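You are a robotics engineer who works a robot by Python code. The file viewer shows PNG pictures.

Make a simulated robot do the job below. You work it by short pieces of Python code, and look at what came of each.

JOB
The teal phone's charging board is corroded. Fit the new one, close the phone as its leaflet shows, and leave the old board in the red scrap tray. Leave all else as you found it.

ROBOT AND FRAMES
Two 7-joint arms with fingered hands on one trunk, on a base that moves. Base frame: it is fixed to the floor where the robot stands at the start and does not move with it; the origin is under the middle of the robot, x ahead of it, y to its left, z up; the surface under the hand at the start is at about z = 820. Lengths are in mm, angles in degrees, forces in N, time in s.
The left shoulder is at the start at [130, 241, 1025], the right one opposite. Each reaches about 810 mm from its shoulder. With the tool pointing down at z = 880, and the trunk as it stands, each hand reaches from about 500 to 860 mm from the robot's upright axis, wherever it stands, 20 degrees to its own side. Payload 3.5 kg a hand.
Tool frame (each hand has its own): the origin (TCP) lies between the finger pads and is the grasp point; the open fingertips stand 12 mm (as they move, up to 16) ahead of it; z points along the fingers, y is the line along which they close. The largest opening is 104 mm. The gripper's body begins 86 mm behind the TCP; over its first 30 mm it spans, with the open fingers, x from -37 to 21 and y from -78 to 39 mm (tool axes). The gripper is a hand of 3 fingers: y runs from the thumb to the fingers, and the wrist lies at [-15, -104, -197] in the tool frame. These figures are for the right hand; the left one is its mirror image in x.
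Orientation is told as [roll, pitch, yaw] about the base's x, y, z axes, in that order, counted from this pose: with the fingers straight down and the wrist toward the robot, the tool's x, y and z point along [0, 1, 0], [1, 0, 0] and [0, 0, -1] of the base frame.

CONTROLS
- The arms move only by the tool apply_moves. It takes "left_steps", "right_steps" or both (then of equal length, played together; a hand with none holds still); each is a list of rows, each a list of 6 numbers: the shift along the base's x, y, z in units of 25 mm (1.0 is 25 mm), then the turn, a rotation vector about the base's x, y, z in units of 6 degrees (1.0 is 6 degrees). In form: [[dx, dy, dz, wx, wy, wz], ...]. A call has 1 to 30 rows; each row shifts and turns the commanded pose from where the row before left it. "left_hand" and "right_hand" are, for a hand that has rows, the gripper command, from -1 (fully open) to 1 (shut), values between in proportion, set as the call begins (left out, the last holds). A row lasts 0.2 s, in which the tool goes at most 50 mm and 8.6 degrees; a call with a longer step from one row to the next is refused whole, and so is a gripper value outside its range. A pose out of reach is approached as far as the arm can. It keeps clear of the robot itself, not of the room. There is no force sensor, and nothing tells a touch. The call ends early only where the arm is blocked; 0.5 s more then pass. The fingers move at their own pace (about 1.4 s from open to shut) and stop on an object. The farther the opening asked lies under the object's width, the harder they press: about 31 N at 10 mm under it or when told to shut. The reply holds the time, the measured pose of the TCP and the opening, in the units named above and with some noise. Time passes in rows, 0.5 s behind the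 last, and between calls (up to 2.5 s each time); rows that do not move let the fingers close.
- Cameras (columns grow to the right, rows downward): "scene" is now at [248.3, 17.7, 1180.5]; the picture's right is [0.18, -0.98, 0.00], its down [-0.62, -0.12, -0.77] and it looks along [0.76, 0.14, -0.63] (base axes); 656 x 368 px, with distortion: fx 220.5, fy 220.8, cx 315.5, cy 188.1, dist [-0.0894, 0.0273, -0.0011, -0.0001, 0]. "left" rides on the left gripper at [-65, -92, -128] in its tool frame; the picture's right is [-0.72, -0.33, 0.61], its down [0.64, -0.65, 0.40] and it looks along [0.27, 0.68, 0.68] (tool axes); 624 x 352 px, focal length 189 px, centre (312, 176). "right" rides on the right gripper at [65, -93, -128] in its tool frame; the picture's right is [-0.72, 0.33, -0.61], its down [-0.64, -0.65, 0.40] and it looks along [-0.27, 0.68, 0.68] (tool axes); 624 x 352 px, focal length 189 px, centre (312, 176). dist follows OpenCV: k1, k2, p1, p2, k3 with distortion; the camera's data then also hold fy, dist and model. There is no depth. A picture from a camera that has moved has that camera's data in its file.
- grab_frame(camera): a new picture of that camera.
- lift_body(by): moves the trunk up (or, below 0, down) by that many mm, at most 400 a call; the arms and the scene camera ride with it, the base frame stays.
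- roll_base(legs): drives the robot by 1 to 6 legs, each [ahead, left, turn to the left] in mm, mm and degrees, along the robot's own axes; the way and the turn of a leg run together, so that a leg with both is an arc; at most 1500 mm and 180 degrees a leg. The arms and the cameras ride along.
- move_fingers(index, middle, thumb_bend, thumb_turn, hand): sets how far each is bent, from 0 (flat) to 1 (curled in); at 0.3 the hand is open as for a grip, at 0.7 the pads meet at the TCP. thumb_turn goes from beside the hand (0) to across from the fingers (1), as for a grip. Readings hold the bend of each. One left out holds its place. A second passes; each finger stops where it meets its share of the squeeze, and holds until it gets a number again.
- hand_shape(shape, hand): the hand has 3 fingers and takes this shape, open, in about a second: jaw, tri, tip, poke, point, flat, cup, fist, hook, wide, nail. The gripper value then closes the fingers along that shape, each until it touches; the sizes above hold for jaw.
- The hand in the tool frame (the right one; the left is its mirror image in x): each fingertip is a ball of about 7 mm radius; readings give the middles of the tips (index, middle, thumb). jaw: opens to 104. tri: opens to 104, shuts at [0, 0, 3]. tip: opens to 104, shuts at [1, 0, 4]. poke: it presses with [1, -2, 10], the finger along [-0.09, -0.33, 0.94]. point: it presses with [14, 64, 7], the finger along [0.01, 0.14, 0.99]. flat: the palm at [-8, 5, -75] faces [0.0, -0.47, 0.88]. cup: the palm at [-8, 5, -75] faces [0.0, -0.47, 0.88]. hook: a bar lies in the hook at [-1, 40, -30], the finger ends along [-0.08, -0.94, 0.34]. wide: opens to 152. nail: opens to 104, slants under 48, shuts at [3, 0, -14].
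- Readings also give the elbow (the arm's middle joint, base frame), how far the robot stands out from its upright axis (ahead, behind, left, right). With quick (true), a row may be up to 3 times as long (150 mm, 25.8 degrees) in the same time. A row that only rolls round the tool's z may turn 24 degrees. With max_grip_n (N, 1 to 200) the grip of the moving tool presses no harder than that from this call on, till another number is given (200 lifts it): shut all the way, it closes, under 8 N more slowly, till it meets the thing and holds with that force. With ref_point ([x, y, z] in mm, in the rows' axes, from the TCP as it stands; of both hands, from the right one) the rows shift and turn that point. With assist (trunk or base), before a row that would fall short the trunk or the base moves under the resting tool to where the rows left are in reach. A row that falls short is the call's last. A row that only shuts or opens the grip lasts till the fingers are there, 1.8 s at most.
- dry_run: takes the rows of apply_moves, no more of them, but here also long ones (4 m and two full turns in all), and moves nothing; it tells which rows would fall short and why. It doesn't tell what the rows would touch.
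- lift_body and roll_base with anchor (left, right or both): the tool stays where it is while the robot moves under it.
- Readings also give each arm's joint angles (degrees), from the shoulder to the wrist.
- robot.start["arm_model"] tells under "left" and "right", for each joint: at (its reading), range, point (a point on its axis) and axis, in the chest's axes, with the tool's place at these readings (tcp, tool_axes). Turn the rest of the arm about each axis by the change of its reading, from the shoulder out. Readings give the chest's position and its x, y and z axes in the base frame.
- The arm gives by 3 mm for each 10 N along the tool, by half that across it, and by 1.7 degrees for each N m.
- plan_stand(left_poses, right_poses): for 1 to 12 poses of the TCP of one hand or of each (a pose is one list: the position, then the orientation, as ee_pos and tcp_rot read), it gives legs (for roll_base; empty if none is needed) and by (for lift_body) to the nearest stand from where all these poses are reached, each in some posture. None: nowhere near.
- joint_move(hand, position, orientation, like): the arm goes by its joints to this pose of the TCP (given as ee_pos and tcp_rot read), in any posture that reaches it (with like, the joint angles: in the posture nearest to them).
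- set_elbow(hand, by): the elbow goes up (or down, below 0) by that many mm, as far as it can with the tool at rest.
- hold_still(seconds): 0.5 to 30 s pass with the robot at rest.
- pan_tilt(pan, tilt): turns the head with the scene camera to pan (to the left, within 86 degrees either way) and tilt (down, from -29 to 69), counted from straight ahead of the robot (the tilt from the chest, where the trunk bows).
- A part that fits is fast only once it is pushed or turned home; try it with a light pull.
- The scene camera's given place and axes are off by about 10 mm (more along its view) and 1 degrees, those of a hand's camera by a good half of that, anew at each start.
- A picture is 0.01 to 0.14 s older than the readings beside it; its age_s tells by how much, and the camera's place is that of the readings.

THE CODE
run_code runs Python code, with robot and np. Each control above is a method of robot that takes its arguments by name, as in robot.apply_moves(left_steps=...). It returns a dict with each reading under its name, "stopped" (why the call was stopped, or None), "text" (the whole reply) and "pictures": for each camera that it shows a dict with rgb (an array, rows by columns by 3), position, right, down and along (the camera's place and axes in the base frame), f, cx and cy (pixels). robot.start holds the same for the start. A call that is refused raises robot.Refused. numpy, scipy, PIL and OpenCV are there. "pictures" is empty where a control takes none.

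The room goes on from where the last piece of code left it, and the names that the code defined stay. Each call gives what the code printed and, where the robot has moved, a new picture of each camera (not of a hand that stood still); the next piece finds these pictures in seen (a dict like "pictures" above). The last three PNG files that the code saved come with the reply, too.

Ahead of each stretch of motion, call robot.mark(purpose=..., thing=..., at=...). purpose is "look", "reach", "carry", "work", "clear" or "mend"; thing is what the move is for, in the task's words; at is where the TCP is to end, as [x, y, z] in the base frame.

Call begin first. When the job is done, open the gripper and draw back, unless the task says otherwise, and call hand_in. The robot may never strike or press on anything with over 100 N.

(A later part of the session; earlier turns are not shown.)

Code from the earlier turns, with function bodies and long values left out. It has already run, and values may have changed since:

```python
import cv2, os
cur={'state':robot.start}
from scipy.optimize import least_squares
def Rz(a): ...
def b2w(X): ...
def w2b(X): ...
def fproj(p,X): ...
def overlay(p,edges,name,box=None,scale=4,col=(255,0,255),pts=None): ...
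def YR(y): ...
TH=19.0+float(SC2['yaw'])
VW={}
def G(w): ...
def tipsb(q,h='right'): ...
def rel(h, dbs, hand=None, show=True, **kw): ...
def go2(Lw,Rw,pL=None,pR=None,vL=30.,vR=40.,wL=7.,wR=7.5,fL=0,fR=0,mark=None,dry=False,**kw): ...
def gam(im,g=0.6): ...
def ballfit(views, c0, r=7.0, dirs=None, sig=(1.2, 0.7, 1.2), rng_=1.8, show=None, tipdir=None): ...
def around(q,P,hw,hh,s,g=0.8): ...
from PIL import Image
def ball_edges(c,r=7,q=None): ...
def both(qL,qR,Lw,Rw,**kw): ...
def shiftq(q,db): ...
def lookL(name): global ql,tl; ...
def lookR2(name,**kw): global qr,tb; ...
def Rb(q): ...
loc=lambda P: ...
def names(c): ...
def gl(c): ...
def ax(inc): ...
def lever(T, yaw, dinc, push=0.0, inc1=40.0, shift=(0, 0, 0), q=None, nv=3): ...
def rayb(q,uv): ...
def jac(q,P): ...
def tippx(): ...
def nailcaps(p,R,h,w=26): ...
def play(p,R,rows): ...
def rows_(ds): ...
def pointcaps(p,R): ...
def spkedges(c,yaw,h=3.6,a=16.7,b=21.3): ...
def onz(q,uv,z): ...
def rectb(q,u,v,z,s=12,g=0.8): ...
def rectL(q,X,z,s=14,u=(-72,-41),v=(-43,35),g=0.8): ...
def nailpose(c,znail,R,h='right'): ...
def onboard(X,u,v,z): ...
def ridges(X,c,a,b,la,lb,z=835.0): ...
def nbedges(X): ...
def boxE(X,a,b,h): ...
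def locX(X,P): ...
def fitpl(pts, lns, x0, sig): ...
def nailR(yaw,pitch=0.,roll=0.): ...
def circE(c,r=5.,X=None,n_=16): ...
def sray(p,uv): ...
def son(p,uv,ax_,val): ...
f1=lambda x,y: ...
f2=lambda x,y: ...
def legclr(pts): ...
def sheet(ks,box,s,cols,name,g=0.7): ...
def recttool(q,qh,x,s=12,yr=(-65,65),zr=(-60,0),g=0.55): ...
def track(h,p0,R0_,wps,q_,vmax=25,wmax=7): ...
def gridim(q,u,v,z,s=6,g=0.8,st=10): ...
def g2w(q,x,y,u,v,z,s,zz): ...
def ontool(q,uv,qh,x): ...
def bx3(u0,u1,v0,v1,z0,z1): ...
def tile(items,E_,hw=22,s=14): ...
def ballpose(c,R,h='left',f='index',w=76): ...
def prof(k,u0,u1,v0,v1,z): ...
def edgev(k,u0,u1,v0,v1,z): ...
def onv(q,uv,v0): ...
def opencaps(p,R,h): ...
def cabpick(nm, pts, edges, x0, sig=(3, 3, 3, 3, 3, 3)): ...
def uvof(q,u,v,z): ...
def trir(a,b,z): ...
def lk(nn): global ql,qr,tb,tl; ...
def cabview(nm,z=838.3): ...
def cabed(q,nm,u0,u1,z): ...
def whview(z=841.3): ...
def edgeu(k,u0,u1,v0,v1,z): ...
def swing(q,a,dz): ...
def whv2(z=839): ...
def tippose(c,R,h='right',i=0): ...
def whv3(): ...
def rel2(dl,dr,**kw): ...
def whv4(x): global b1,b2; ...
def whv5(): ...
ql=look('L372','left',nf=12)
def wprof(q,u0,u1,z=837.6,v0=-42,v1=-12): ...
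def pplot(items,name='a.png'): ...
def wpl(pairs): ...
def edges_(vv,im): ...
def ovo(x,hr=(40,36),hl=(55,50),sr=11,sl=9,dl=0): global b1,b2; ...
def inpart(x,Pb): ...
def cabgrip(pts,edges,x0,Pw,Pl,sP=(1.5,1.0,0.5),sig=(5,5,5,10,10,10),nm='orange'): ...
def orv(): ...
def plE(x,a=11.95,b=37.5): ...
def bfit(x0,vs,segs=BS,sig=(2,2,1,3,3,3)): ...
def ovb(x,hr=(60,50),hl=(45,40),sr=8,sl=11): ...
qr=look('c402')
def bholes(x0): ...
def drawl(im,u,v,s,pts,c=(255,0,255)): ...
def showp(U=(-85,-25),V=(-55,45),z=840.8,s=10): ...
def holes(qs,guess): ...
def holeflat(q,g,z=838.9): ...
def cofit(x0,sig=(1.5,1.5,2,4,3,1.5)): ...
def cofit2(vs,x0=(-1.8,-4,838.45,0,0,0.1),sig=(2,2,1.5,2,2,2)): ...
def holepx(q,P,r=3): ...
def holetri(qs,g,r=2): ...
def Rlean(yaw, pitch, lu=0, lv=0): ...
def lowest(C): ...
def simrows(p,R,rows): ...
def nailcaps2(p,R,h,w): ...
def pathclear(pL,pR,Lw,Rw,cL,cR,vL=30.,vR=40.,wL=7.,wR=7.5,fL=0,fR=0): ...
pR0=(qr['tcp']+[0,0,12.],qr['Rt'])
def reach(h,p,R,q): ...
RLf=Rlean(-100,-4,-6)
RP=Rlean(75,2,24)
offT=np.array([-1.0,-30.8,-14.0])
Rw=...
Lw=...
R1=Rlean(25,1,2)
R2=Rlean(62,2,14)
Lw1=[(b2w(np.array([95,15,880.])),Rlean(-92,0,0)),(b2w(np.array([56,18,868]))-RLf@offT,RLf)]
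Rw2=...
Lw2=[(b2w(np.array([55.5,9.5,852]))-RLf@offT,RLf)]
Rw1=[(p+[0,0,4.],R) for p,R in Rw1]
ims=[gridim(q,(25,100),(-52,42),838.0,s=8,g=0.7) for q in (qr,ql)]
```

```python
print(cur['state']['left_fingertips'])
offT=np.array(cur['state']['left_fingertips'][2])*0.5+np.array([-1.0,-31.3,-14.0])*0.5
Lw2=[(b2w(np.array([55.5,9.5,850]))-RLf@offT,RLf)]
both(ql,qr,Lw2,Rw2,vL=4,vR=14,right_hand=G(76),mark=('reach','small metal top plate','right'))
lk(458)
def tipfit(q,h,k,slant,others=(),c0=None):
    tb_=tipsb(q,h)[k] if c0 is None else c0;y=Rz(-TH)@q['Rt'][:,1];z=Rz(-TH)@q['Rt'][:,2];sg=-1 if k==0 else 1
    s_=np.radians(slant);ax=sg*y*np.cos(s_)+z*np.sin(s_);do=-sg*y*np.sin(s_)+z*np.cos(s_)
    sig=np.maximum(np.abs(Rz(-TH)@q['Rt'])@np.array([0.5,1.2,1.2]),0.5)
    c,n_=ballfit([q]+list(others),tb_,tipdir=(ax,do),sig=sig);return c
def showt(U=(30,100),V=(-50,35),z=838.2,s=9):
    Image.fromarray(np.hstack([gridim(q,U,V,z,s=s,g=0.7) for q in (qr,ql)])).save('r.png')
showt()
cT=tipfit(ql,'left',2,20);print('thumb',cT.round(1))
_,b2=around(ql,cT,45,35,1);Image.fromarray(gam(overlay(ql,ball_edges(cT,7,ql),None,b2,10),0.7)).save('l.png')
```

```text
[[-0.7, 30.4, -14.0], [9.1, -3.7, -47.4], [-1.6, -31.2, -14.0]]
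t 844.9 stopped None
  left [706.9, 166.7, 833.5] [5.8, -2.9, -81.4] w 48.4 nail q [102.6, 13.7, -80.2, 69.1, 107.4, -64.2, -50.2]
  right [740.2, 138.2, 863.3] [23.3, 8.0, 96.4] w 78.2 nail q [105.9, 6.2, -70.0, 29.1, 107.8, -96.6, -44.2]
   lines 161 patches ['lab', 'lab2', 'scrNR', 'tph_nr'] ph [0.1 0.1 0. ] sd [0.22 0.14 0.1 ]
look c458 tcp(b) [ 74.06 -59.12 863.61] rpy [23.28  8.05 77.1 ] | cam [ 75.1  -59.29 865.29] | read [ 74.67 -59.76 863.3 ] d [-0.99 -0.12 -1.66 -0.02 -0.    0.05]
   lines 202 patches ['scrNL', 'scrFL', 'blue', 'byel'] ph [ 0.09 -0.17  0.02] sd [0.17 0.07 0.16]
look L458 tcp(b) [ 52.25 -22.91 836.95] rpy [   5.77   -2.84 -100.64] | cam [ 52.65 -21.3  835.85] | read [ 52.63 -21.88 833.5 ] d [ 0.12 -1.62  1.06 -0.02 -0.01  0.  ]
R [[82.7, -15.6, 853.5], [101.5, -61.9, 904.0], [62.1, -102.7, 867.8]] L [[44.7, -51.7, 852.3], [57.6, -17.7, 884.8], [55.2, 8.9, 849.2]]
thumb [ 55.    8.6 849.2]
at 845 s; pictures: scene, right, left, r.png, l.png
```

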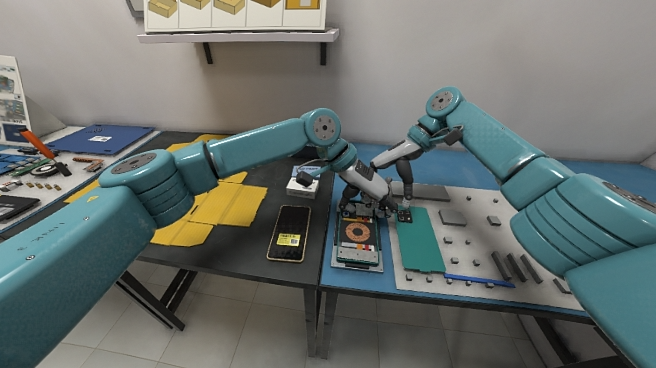

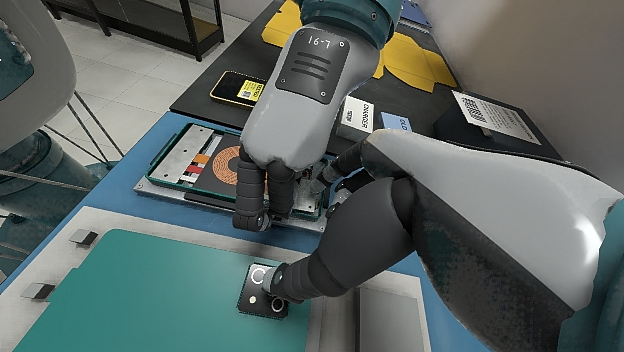

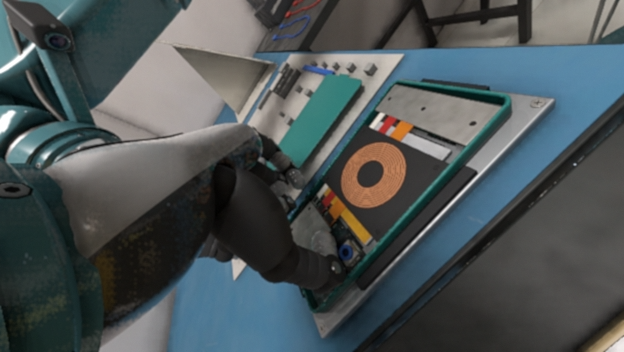

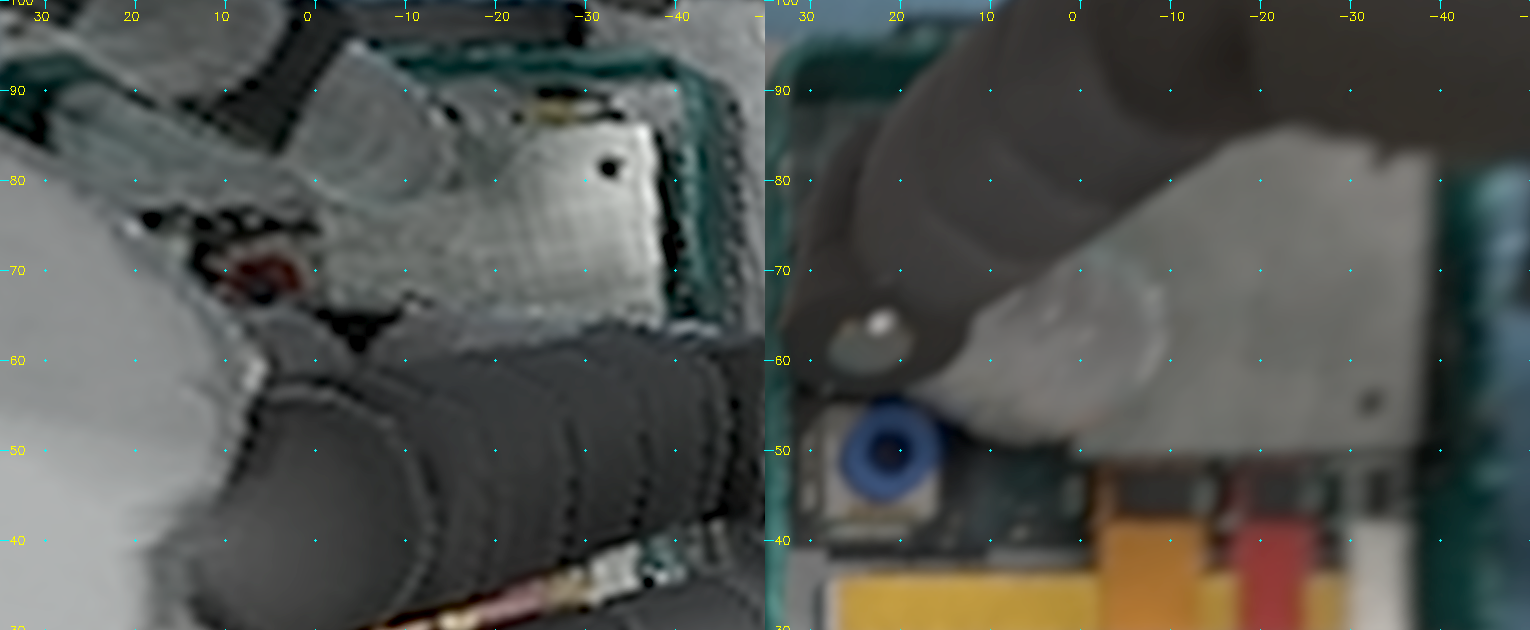

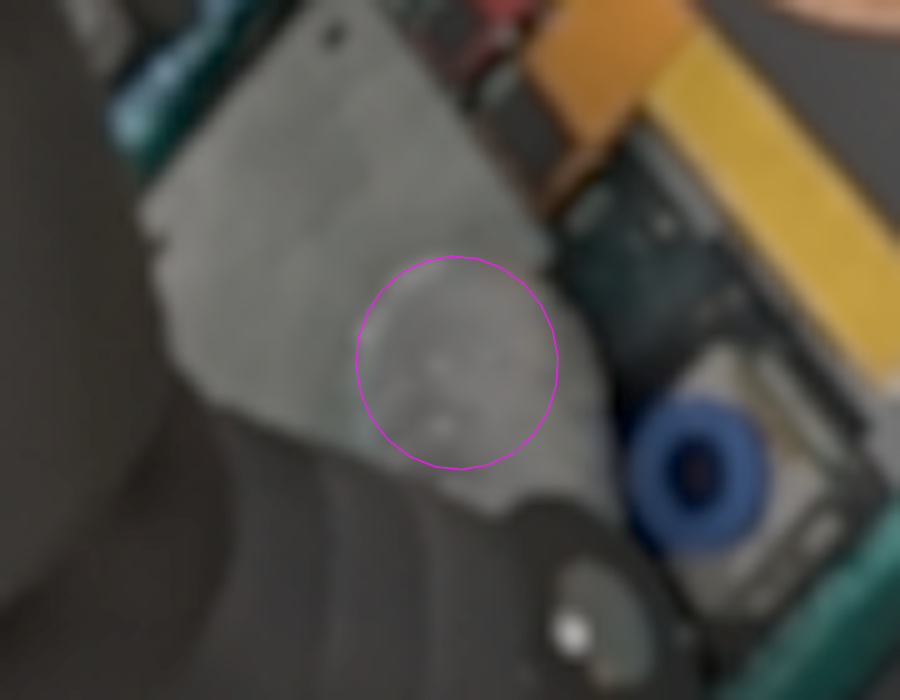

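```python
robot.mark(purpose='work',thing='small metal top plate',at=[float(x) for x in qr['tcp']+Rz(TH)@np.array([1,-1,-9.5])])
rel2([(0.3,0,-1.5),(0.2,0,-1.5),(0,0,-1.5),(0,0,-1.0),(0,0,0)],[(0.6,-0.6,-2.5),(0.4,-0.4,-2.5),(0,0,-2),(0,0,-1.5),(0,0,-1)])
lk(459);showt()
cT=tipfit(ql,'left',2,20);print('thumb',cT.round(1))
_,b2=around(ql,cT,45,35,1);Image.fromarray(gam(overlay(ql,ball_edges(cT,7,ql),None,b2,10),0.7)).save('l.png')
def holeray(q,g,uv=None):
    # hole position if it is at bench u,v known -> returns apparent position in the plane z=g[2]
    p=holepx(q,g,3)
    if p is None: return None
    return least_squares(lambda P:fproj(q,b2w(np.array([P[0],P[1],g[2]]))[None])[0]-p,np.array(g[:2],float)).x.round(2)
for k in ('L457','L458','L459'): print(k,holeray(VW[k],(55.5,-33,838.2)),w2b(VW[k]['position']).round(0))
```

```text
stop None
t 846.2 [ 52.84 -20.36 829.  ] [5.7, -2.7, -81.3] w 46.8 [[-0.7, 30.4, -14.0], [9.1, -3.7, -47.4], [-1.6, -31.2, -14.0]] [0.61, 0.93, 0.39, 1.0]
t 846.2 [ 75.2  -62.81 855.  ] [23.3, 7.9, 96.3] w 77.9 [[-0.3, 45.3, 4.0], [-9.1, -2.3, -48.0], [0.9, -45.3, 2.7]] [0.4, 0.93, 0.4, 1.0]
   lines 160 patches ['lab', 'lab2', 'scrNR', 'tph_nr'] ph [0.1 0.1 0. ] sd [0.22 0.13 0.1 ]
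look c459 tcp(b) [ 73.96 -60.72 854.8 ] rpy [23.26  7.86 77.1 ] | cam [ 74.34 -60.29 855.49] | read [ 75.2  -62.81 855.  ] d [-0.23 -0.57 -0.7   0.02 -0.02  0.05]
   lines 203 patches ['scrNL', 'scrFL', 'blue'] ph [ 0.02 -0.19  0.04] sd [0.17 0.07 0.16]
look L459 tcp(b) [ 52.43 -21.87 831.94] rpy [   5.89   -2.77 -100.62] | cam [ 54.25 -21.44 831.05] | read [ 52.84 -20.36 829.  ] d [-1.62 -1.19  0.99  0.04  0.03  0.06]
R [[82.6, -17.2, 844.9], [101.3, -63.6, 895.2], [62.0, -104.3, 858.9]] L [[44.9, -50.7, 847.3], [57.7, -16.7, 879.8], [55.3, 10.0, 844.2]]
thumb [ 55.4   9.7 844.6]
L457 None [ -4.  92. 970.]
L458 None [ -2.  84. 950.]
L459 None [ -2.  85. 945.]
at 846 s; pictures: scene, right, left, r.png, l.png
```

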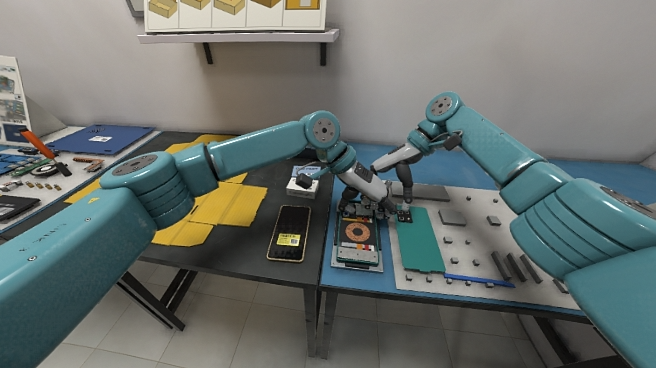

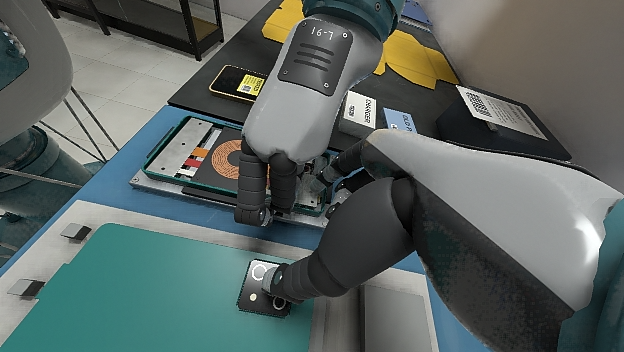

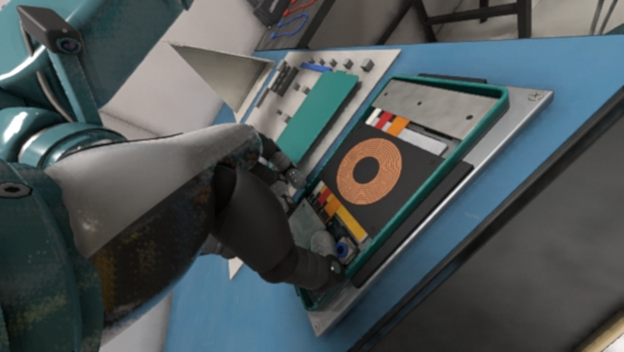

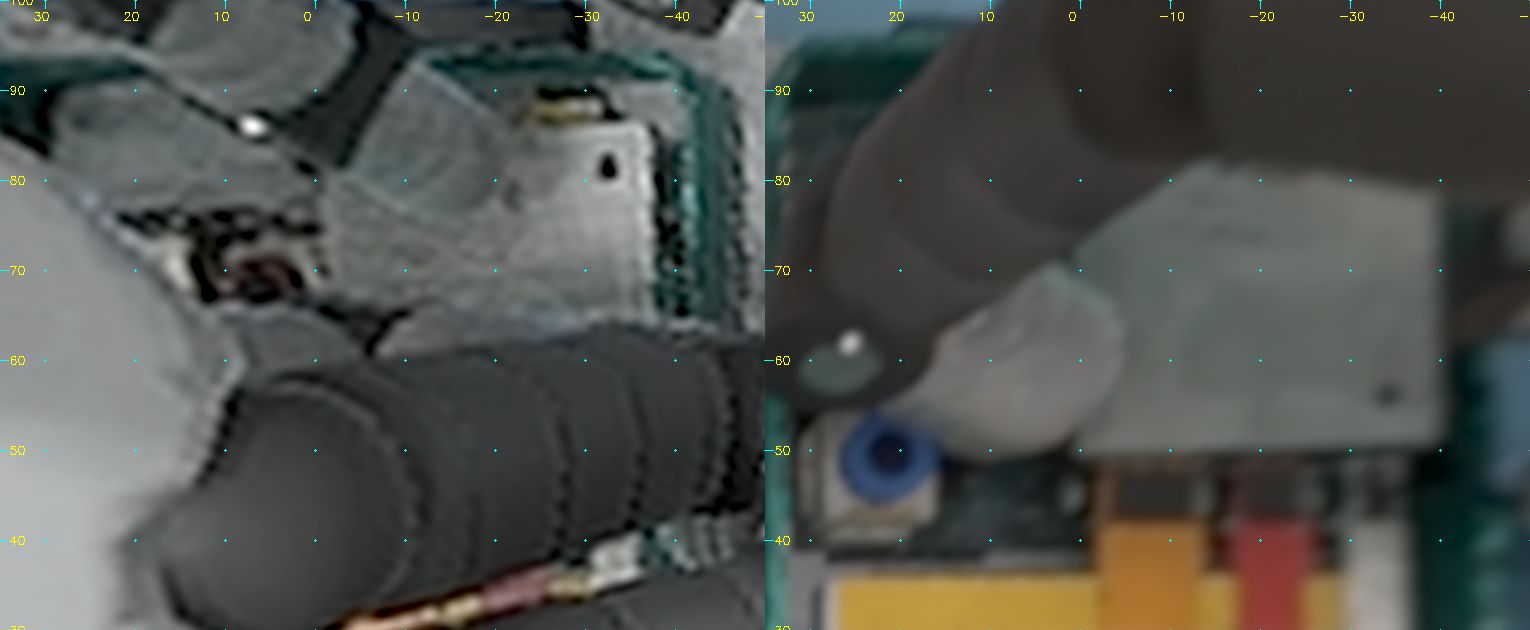

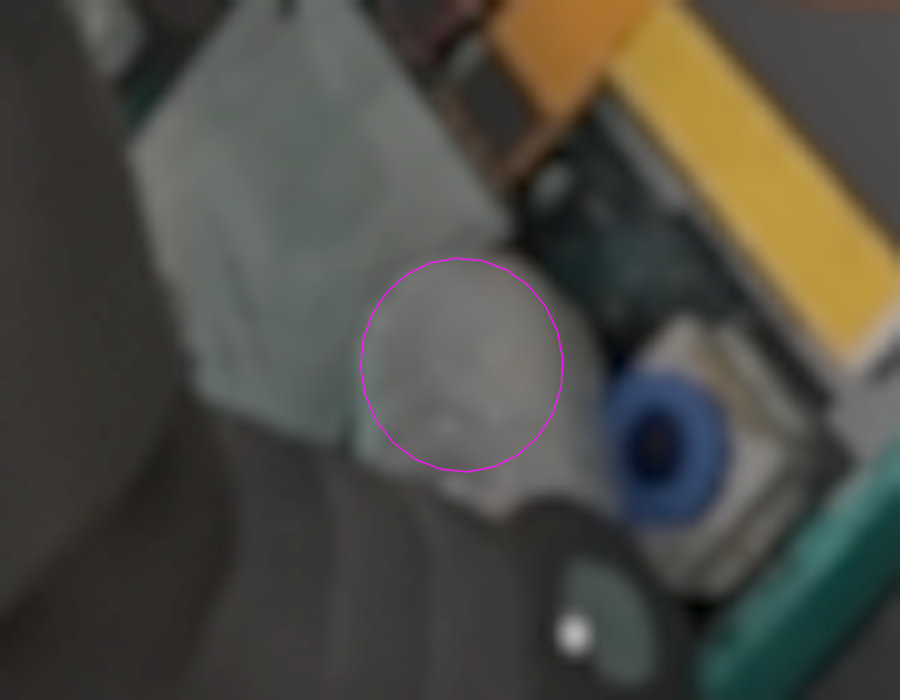

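```python
robot.mark(purpose='work',thing='small metal top plate',at=[float(x) for x in ql['tcp']+Rz(TH)@np.array([0,-5.5,-1.3])])
rel('left',[(0,-1.2,-0.7),(0,-1.3,-0.6),(0,-1.5,0),(0,-1.5,0)])
lk(460);showt()
cT=tipfit(ql,'left',2,20);print('thumb',cT.round(1))
_,b2=around(ql,cT,45,35,1);Image.fromarray(gam(overlay(ql,[],None,b2,10),0.7)).save('l.png')
def holepx(q,P,r=3):
    p=fproj(q,b2w(np.array(P,float))[None])[0];im=np.asarray(q['rgb'],np.float32).mean(2)
    x0,y0=int(round(p[0])),int(round(p[1]))
    if not(6<x0<im.shape[1]-7 and 6<y0<im.shape[0]-7): return None
    g_=cv2.GaussianBlur(im,(0,0),0.8)-cv2.GaussianBlur(im,(0,0),2.0)
    w=g_[y0-r:y0+r+1,x0-r:x0+r+1];j,i=np.unravel_index(w.argmin(),w.shape);x0+=i-r;y0+=j-r
    if g_[y0,x0]>-1.5: return None
    f=lambda a,b,c:0.5*(a-c)/(a-2*b+c+1e-9)
    return np.array([x0+f(g_[y0,x0-1],g_[y0,x0],g_[y0,x0+1]),y0+f(g_[y0-1,x0],g_[y0,x0],g_[y0+1,x0])])
for k in ('L457','L458','L459','L460'): print(k,holeray(VW[k],(55.8,-33.3,838.2)),holeray(VW['c'+k[1:]],(81.8,-32.8,838.2)))
```

```text
t 847.4 stop None [ 54.64 -25.23 829.3 ] [5.9, -2.8, -81.4] w 47.6 [[-0.7, 30.4, -14.0], [9.1, -3.7, -47.4], [-0.6, -31.8, -14.3]]
   lines 161 patches ['lab', 'lab2', 'scrNR', 'tph_nr'] ph [0.1 0.1 0. ] sd [0.22 0.13 0.1 ]
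look c460 tcp(b) [ 73.81 -60.52 854.75] rpy [23.26  7.82 77.15] | cam [ 74.1  -60.09 855.44] | read [ 74.95 -62.61 854.9 ] d [-0.16 -0.55 -0.71  0.01 -0.04  0.06]
   lines 204 patches ['scrNL', 'scrFL', 'blue', 'byel'] ph [ 0.61 -0.44  0.08] sd [0.17 0.07 0.17]
look L460 tcp(b) [ 53.33 -26.46 831.18] rpy [   5.82   -2.68 -100.51] | cam [ 53.94 -25.84 830.87] | read [ 54.64 -25.23 829.3 ] d [-0.52 -1.07  0.4   0.06  0.01  0.11]
R [[82.4, -17.0, 844.8], [101.2, -63.5, 895.2], [61.6, -104.7, 858.0]] L [[45.8, -55.3, 846.4], [58.6, -21.4, 879.0], [57.2, 5.8, 843.8]]
thumb [ 56.7   5.4 843.3]
L457 [ 55.13 -32.22] [ 82.04 -32.61]
L458 [ 55.27 -32.09] [ 81.44 -32.7 ]
L459 [ 56.2  -34.04] [ 81.46 -32.52]
L460 [ 56.45 -34.46] [ 81.83 -33.05]
at 847 s; pictures: scene, left, r.png, l.png
```

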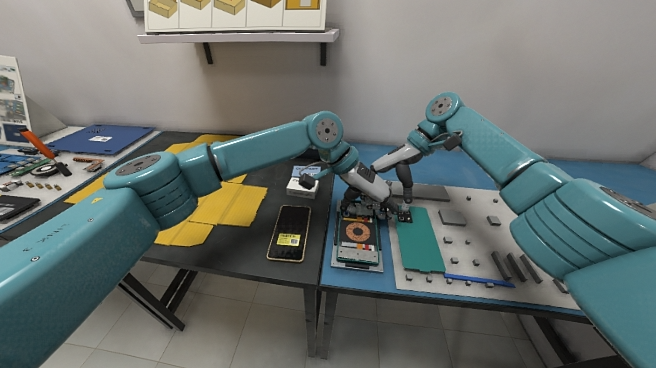

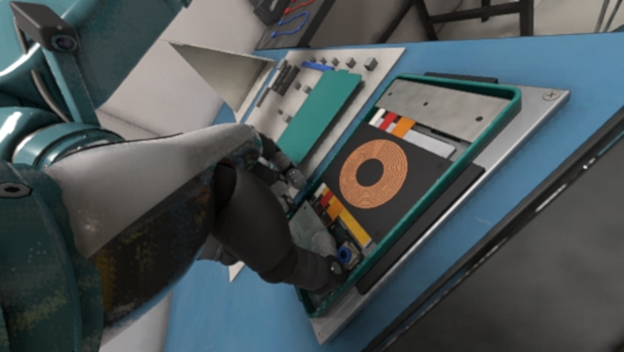

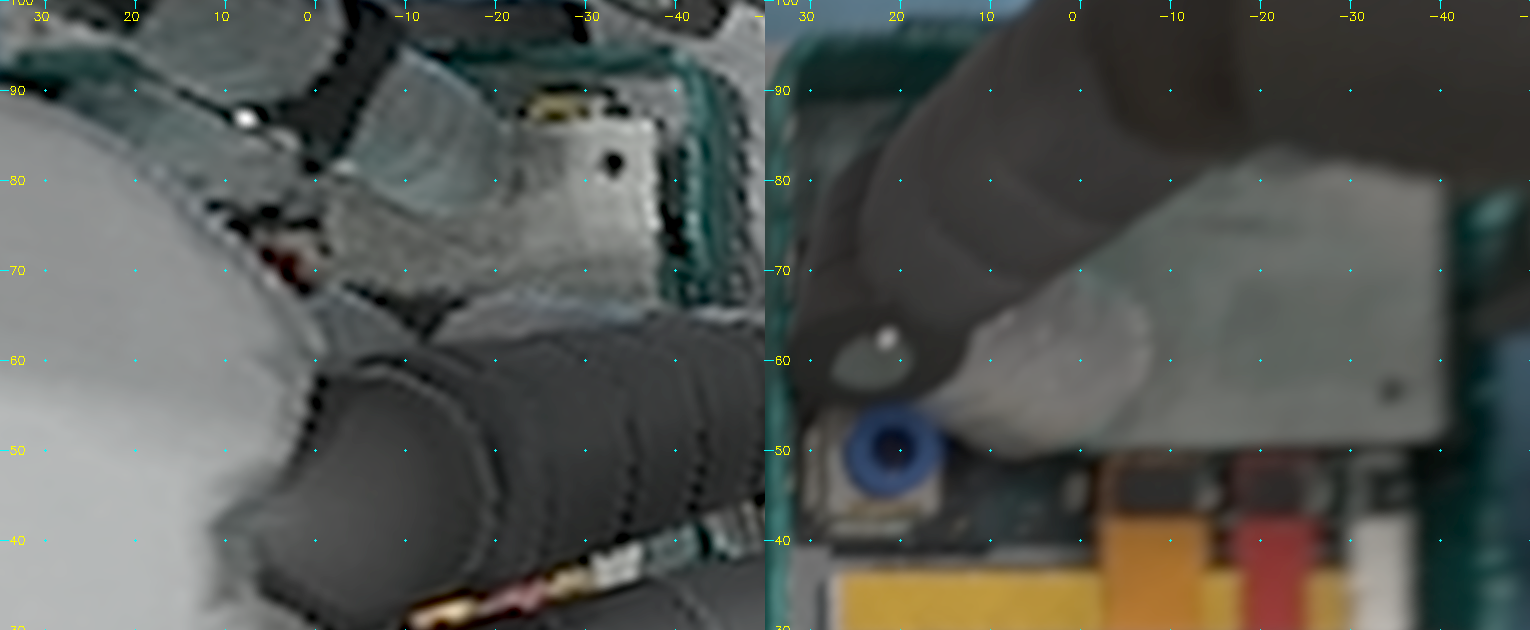

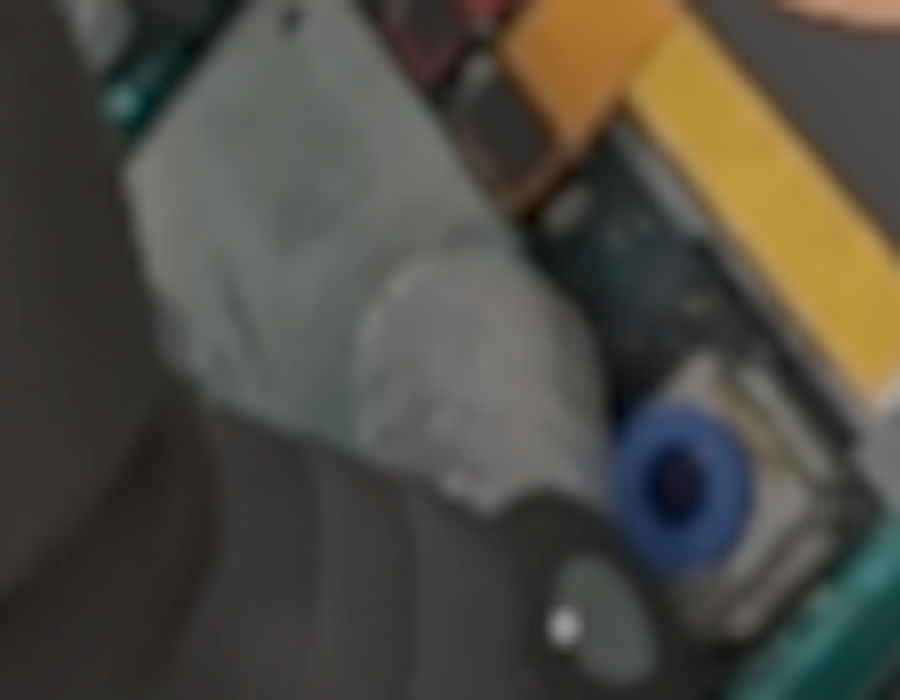

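```python
robot.mark(purpose='work',thing='small metal top plate',at=[float(x) for x in ql['tcp']+Rz(TH)@np.array([-1.2,-2.2,0])])
rel('left',[(-0.7,-0.4,0),(-0.5,-0.9,0),(0,-0.9,0)])
lk(461);showt()
cT=tipfit(ql,'left',2,20);print('thumb',cT.round(1))
_,b2=around(ql,cT,45,35,1);Image.fromarray(gam(overlay(ql,[],None,b2,10),0.7)).save('l.png')
def hh(): print('near hole',holeray(ql,(56.3,-34.6,838.2)),'far hole',holeray(qr,(81.8,-33.3,838.2)),'ph',ql['ph'].round(2))
hh()
```

```text
t 848.4 stop None [ 52.42 -27.63 828.3 ] [5.7, -2.9, -81.4] w 47.5 [[-0.7, 30.4, -14.0], [9.1, -3.7, -47.4], [-1.4, -31.0, -14.3]]
   lines 161 patches ['lab', 'lab2', 'scrNR', 'tph_nr'] ph [0.1 0.1 0. ] sd [0.22 0.13 0.1 ]
look c461 tcp(b) [ 74.11 -60.71 854.84] rpy [23.28  7.75 77.1 ] | cam [ 74.48 -60.26 855.62] | read [ 75.29 -62.84 855.1 ] d [-0.22 -0.6  -0.8   0.02 -0.02  0.04]
   lines 201 patches ['scrNL', 'byel'] ph [1.3  0.01 0.05] sd [0.17 0.07 0.18]
look L461 tcp(b) [ 51.52 -29.2  830.4 ] rpy [   5.79   -2.76 -100.67] | cam [ 52.03 -27.86 829.82] | read [ 52.42 -27.63 828.3 ] d [-0.16 -1.61  0.62  0.04 -0.01  0.06]
R [[82.7, -17.2, 845.0], [101.5, -63.7, 895.3], [61.9, -104.9, 858.0]] L [[43.9, -58.0, 845.7], [56.8, -24.1, 878.2], [54.6, 2.4, 843.0]]
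thumb [ 54.6   2.5 843.1]
near hole [ 56.48 -34.21] far hole [ 82.   -33.23] ph [1.3  0.01 0.05]
at 848 s; pictures: scene, left, r.png, l.png
```

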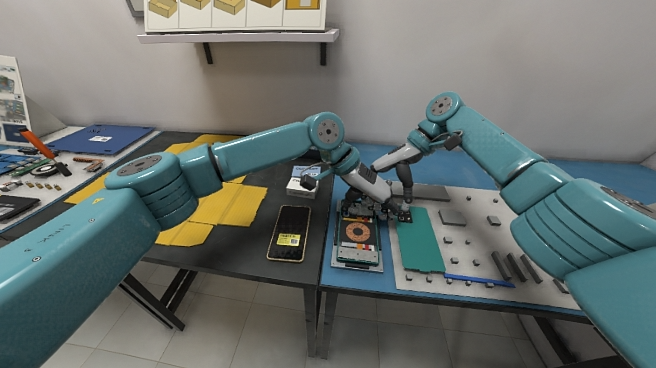

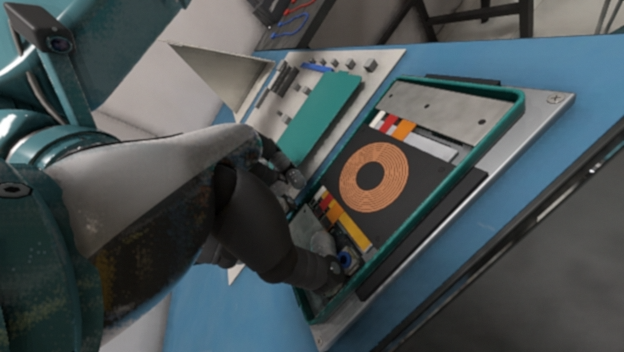

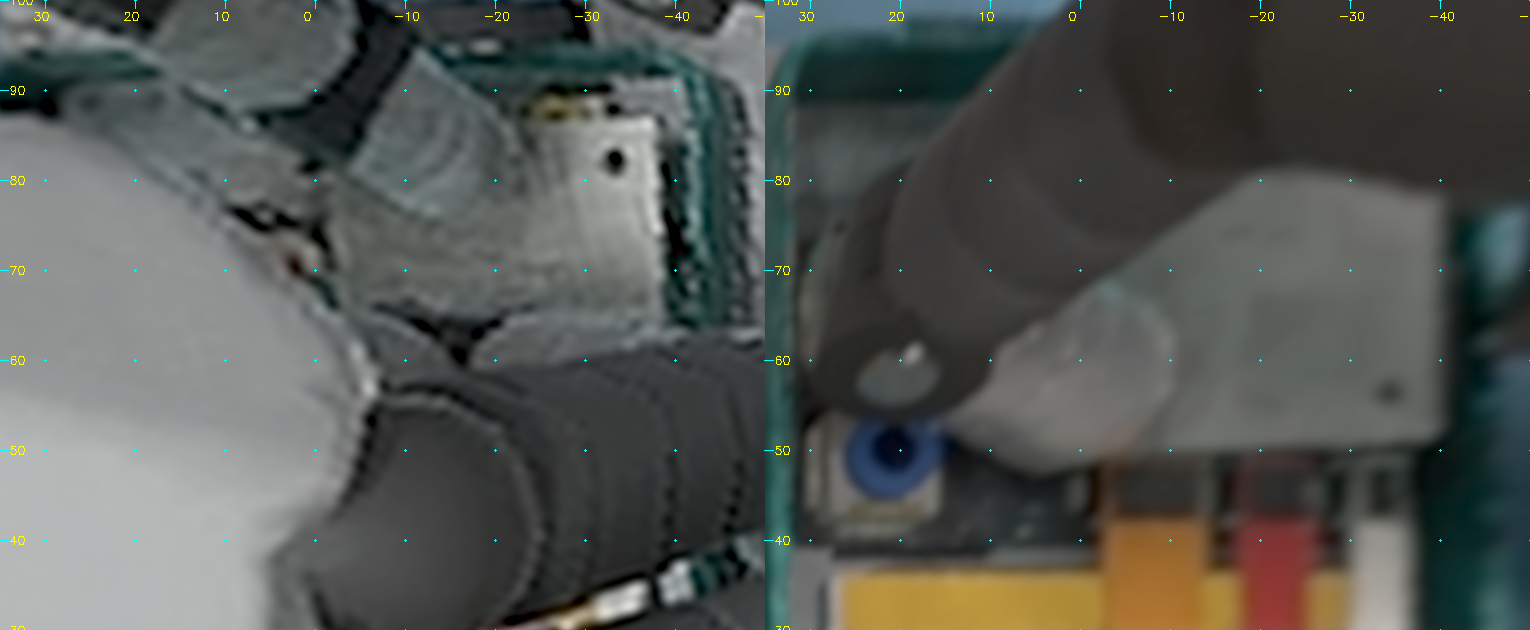

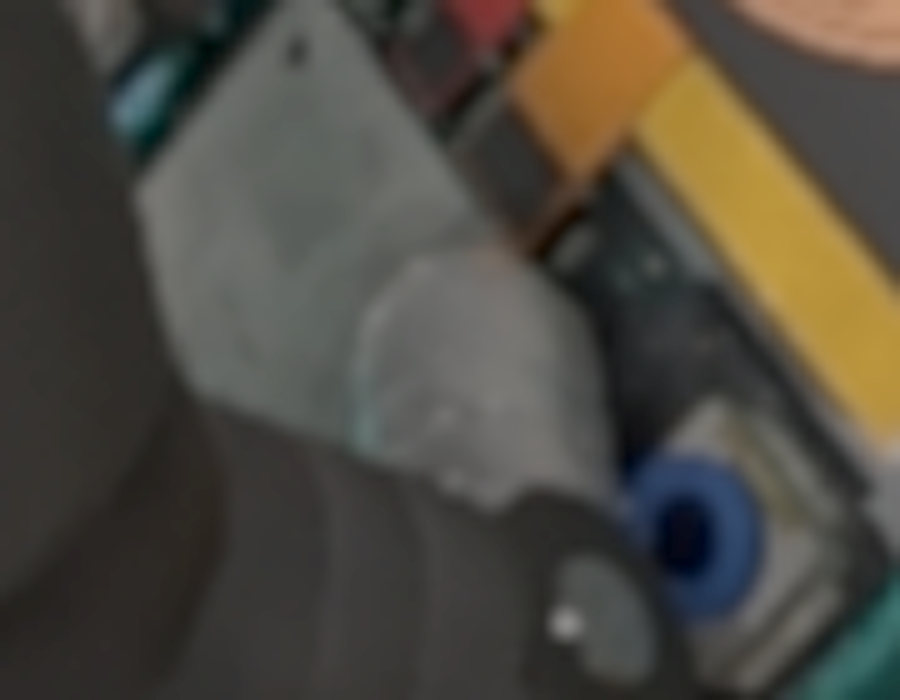

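```python
robot.mark(purpose='work',thing='small metal top plate',at=[float(x) for x in ql['tcp']+Rz(TH)@np.array([0,-0.9,3.4])])
rel('left',[(0,-0.2,0.9),(0,-0.3,0.9),(0,-0.2,0.8),(0,-0.2,0.8)])
lk(462);showt()
cT=tipfit(ql,'left',2,20);print('thumb',cT.round(1))
_,b2=around(ql,cT,45,35,1);Image.fromarray(gam(overlay(ql,[],None,b2,10),0.7)).save('l.png')
print('near hole',holeray(ql,(57,-36,838.2)),'far hole',holeray(qr,(81.8,-33.3,838.2)))
```

```text
t 849.6 stop None [ 51.98 -30.12 831.4 ] [5.8, -2.9, -81.4] w 47.5 [[-0.7, 30.4, -14.0], [9.1, -3.7, -47.4], [-1.4, -31.0, -14.3]]
   lines 161 patches ['lab', 'lab2', 'scrNR', 'tph_nr'] ph [0.1 0.1 0. ] sd [0.22 0.13 0.1 ]
look c462 tcp(b) [ 74.02 -60.62 854.96] rpy [23.29  7.76 77.12] | cam [ 74.36 -60.13 855.71] | read [ 75.23 -62.71 855.2 ] d [-0.19 -0.62 -0.77  0.02 -0.03  0.03]
   lines 206 patches ['scrNL', 'pcb', 'byel'] ph [ 0.55  0.3  -0.02] sd [0.16 0.07 0.16]
look L462 tcp(b) [ 51.5  -30.62 833.64] rpy [   5.78   -2.85 -100.68] | cam [ 53.06 -28.53 832.77] | read [ 51.98 -30.12 831.4 ] d [-0.82 -2.57  0.91  0.04 -0.02 -0.  ]
R [[82.6, -17.1, 845.1], [101.4, -63.6, 895.4], [61.8, -104.8, 858.1]] L [[43.9, -59.4, 849.0], [56.8, -25.4, 881.5], [54.6, 1.0, 846.2]]
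thumb [ 54.6   1.  846.2]
near hole [ 58.51 -37.39] far hole [ 82.49 -33.1 ]
at 850 s; pictures: scene, left, r.png, l.png
```

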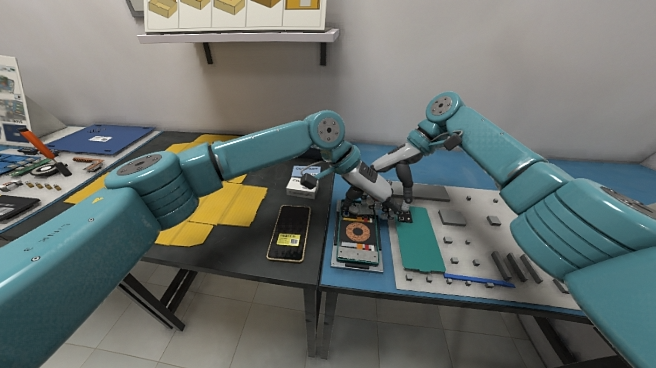

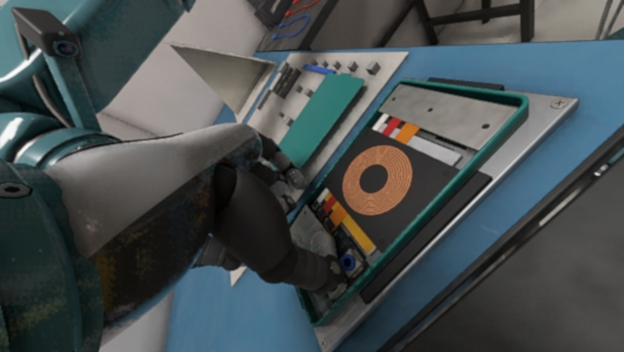

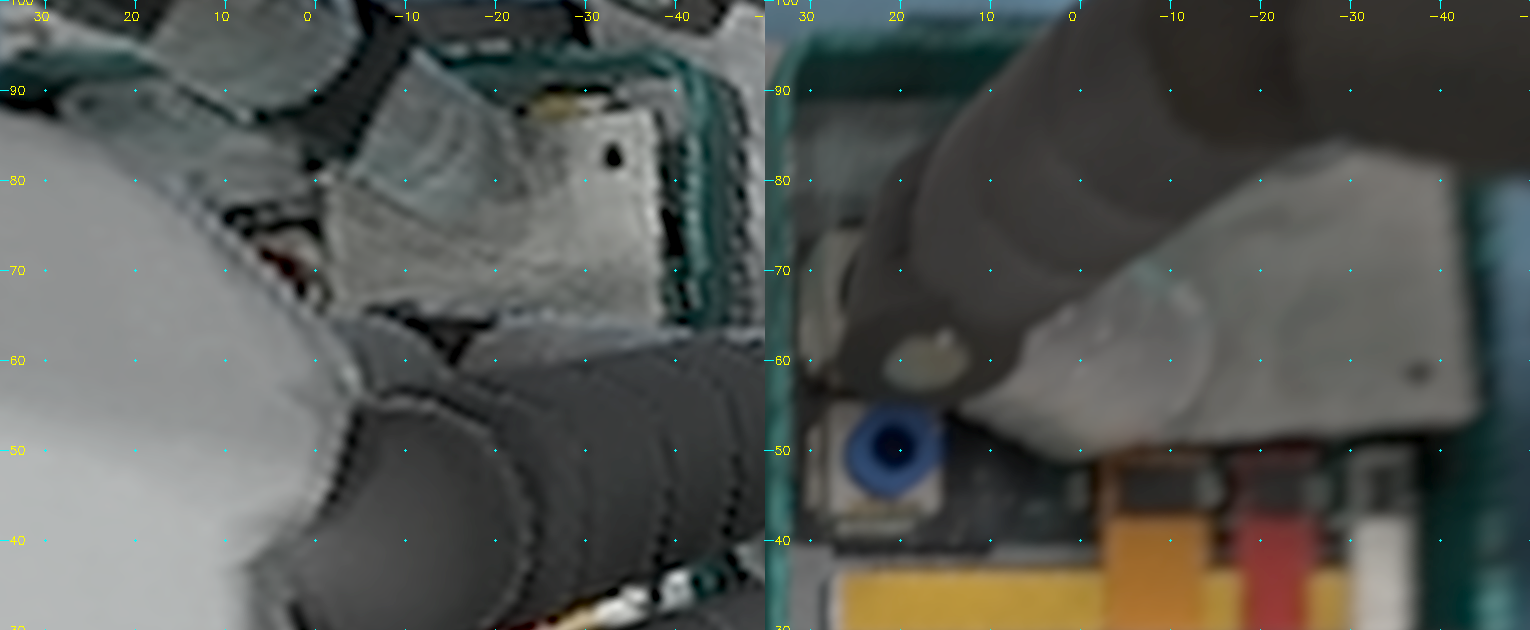

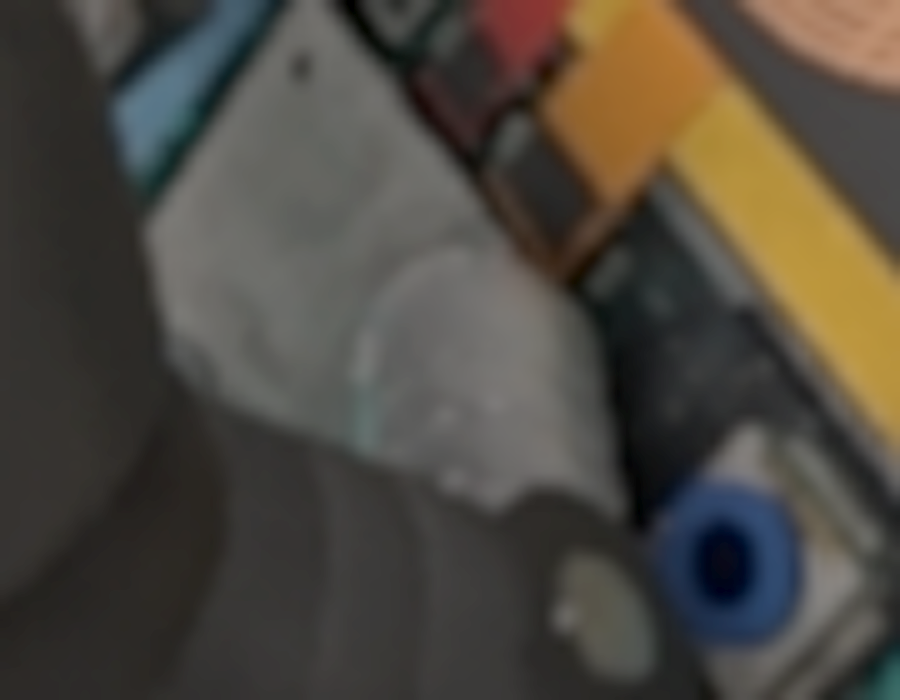

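```python
robot.mark(purpose='work',thing='small metal top plate',at=[float(x) for x in ql['tcp']+Rz(TH)@np.array([-2.5,-2.4,0])])
rel2([(-0.3,-0.7,0),(-0.5,-0.7,0),(-0.8,-0.6,0),(-0.9,-0.4,0)],[(-0.4,-1.1,0),(-0.6,-1.1,0),(-0.8,-1.0,0),(-0.9,-0.7,0)])
lk(463);showt()
cT=tipfit(ql,'left',2,20);print('thumb',cT.round(1))
_,b2=around(ql,cT,45,35,1);Image.fromarray(gam(overlay(ql,[],None,b2,10),0.7)).save('l.png')
print('near hole',holeray(ql,(56.5,-39,838.2)),'far hole',holeray(qr,(80.5,-35,838.2)))
```

```text
stop None
t 850.9 [ 50.91 -31.34 830.5 ] [5.8, -2.9, -81.4] w 47.0 [[-0.7, 30.4, -14.0], [9.1, -3.7, -47.4], [-1.4, -31.0, -14.3]] [0.61, 0.93, 0.39, 1.0]
t 850.9 [ 73.64 -65.44 853.7 ] [23.3, 7.6, 96.4] w 76.7 [[0.4, 46.1, 4.3], [-9.1, -2.3, -48.0], [0.7, -45.8, 3.6]] [0.4, 0.93, 0.4, 0.99]
   lines 159 patches ['lab', 'scrNR', 'tph_nr'] ph [0.1 0.1 0. ] sd [0.22 0.14 0.1 ]
look c463 tcp(b) [ 72.48 -63.98 854.75] rpy [23.28  7.69 77.08] | cam [ 72.32 -64.66 855.18] | read [ 73.64 -65.44 853.7 ] d [-0.18  0.82 -0.38 -0.05 -0.07  0.08]
   lines 206 patches ['scrNL', 'pcb', 'byel'] ph [ 0.85 -0.07  0.04] sd [0.17 0.07 0.18]
look L463 tcp(b) [ 49.55 -32.54 833.72] rpy [   5.84   -2.89 -100.65] | cam [ 49.44 -31.01 832.57] | read [ 50.91 -31.34 830.5 ] d [ 0.5  -1.52  1.15  0.04 -0.03  0.03]
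R [[80.6, -19.5, 844.8], [99.8, -67.0, 895.2], [60.2, -108.2, 857.9]] L [[42.0, -61.3, 849.1], [54.8, -27.3, 881.6], [52.6, -0.9, 846.2]]
thumb [ 52.5  -0.9 846.1]
near hole [ 58.89 -39.71] far hole [ 82.92 -33.71]
at 851 s; pictures: scene, right, r.png, l.png
```

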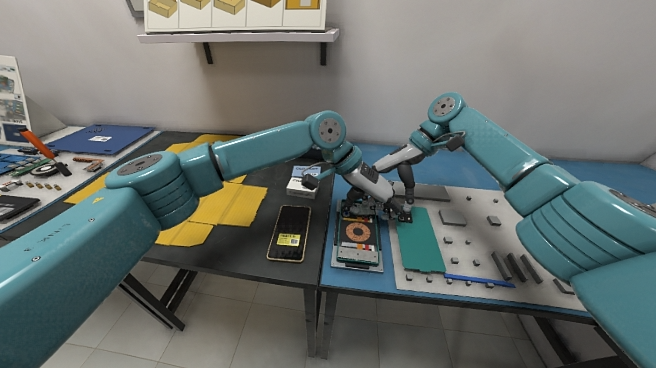

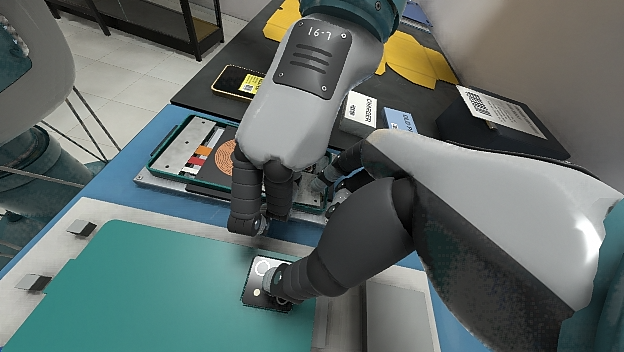

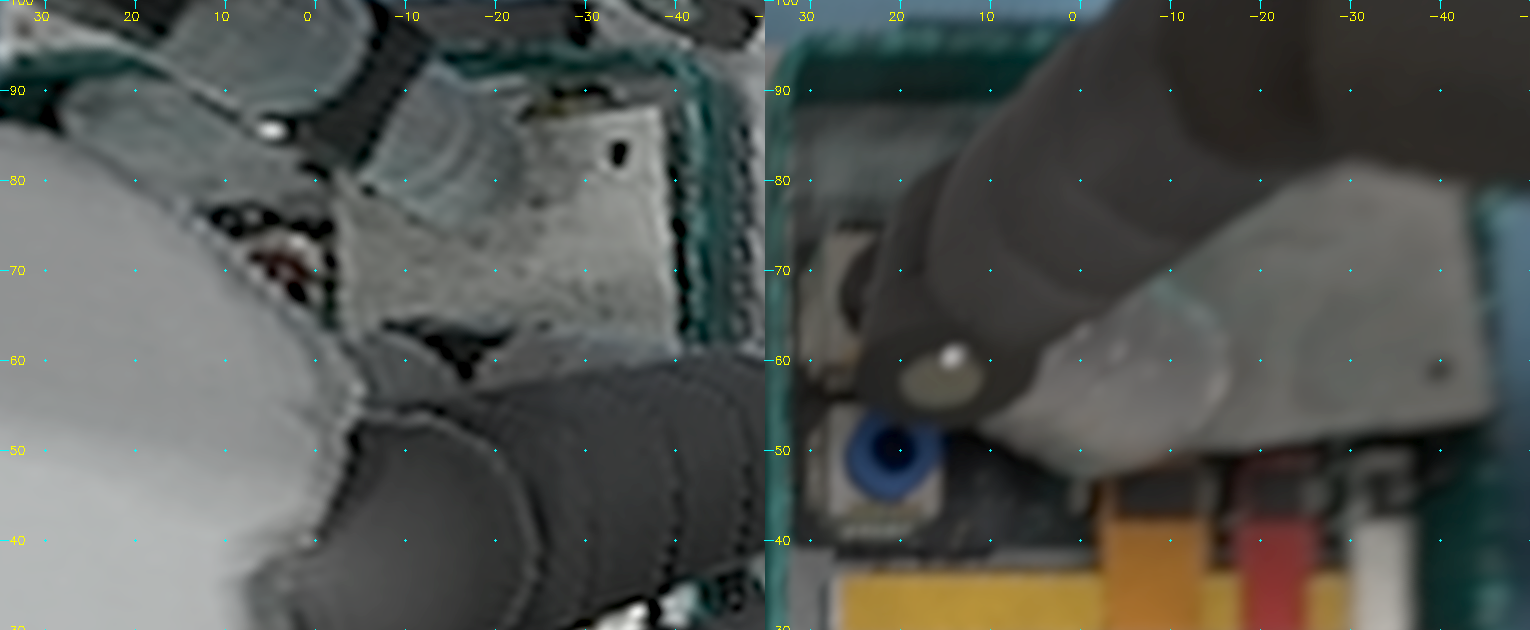

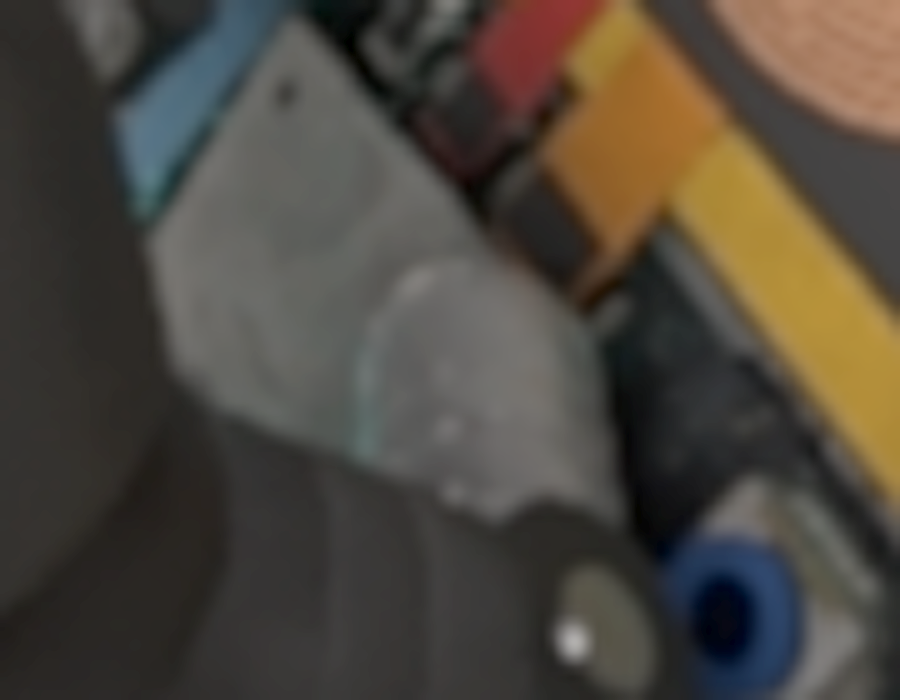

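```python
robot.mark(purpose='work',thing='small metal top plate',at=[float(x) for x in ql['tcp']+Rz(TH)@np.array([-5,-0.4,-0.4])])
rel2([(-0.9,-0.1,0),(-1.3,-0.1,-0.2),(-1.4,-0.1,-0.2),(-1.4,-0.1,0)],[(-0.7,-0.6,0.5),(-0.8,-0.6,0.5),(-0.8,-0.5,0),(-0.7,-0.3,0)])
lk(464);showt()
cT=tipfit(ql,'left',2,20);print('thumb',cT.round(1))
_,b2=around(ql,cT,45,35,1);Image.fromarray(gam(overlay(ql,[],None,b2,10),0.7)).save('l.png')
print('near hole',holeray(ql,(56.5,-39,838.2)),'far hole',holeray(qr,(80.5,-35,838.2)))
```

```text
stop None
t 852.2 [ 45.09 -31.95 831.1 ] [5.8, -2.9, -81.5] w 47.3 [[-0.7, 30.4, -14.0], [9.1, -3.7, -47.4], [-1.2, -31.1, -14.6]] [0.61, 0.93, 0.39, 1.0]
t 852.2 [ 71.36 -65.6  854.5 ] [23.3, 7.7, 96.3] w 74.7 [[0.6, 43.9, 4.7], [-9.1, -2.3, -48.0], [0.7, -46.7, 3.0]] [0.41, 0.93, 0.4, 0.99]
   lines 161 patches ['lab', 'scrNR', 'tph_nr'] ph [0.1 0.1 0. ] sd [0.22 0.14 0.1 ]
look c464 tcp(b) [ 70.05 -65.61 854.86] rpy [23.21  7.75 77.07] | cam [ 70.28 -65.45 854.57] | read [ 71.36 -65.6  854.5 ] d [-0.15 -0.2   0.3  -0.01  0.01 -0.01]
   lines 205 patches ['scrNL', 'byel'] ph [ 0.68 -0.14  0.05] sd [0.16 0.07 0.16]
look L464 tcp(b) [ 45.52 -32.73 833.78] rpy [   5.8    -2.85 -100.74] | cam [ 46.84 -32.12 832.93] | read [ 45.09 -31.95 831.1 ] d [-1.11 -1.05  0.82  0.01 -0.02  0.02]
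R [[77.3, -23.2, 844.9], [97.3, -68.6, 895.3], [57.8, -110.6, 858.7]] L [[37.9, -61.5, 849.1], [50.8, -27.5, 881.6], [48.8, -1.0, 846.6]]
thumb [ 48.8  -1.1 846.6]
near hole [ 57.77 -39.53] far hole [ 81.32 -32.72]
at 852 s; pictures: scene, left, r.png, l.png
```

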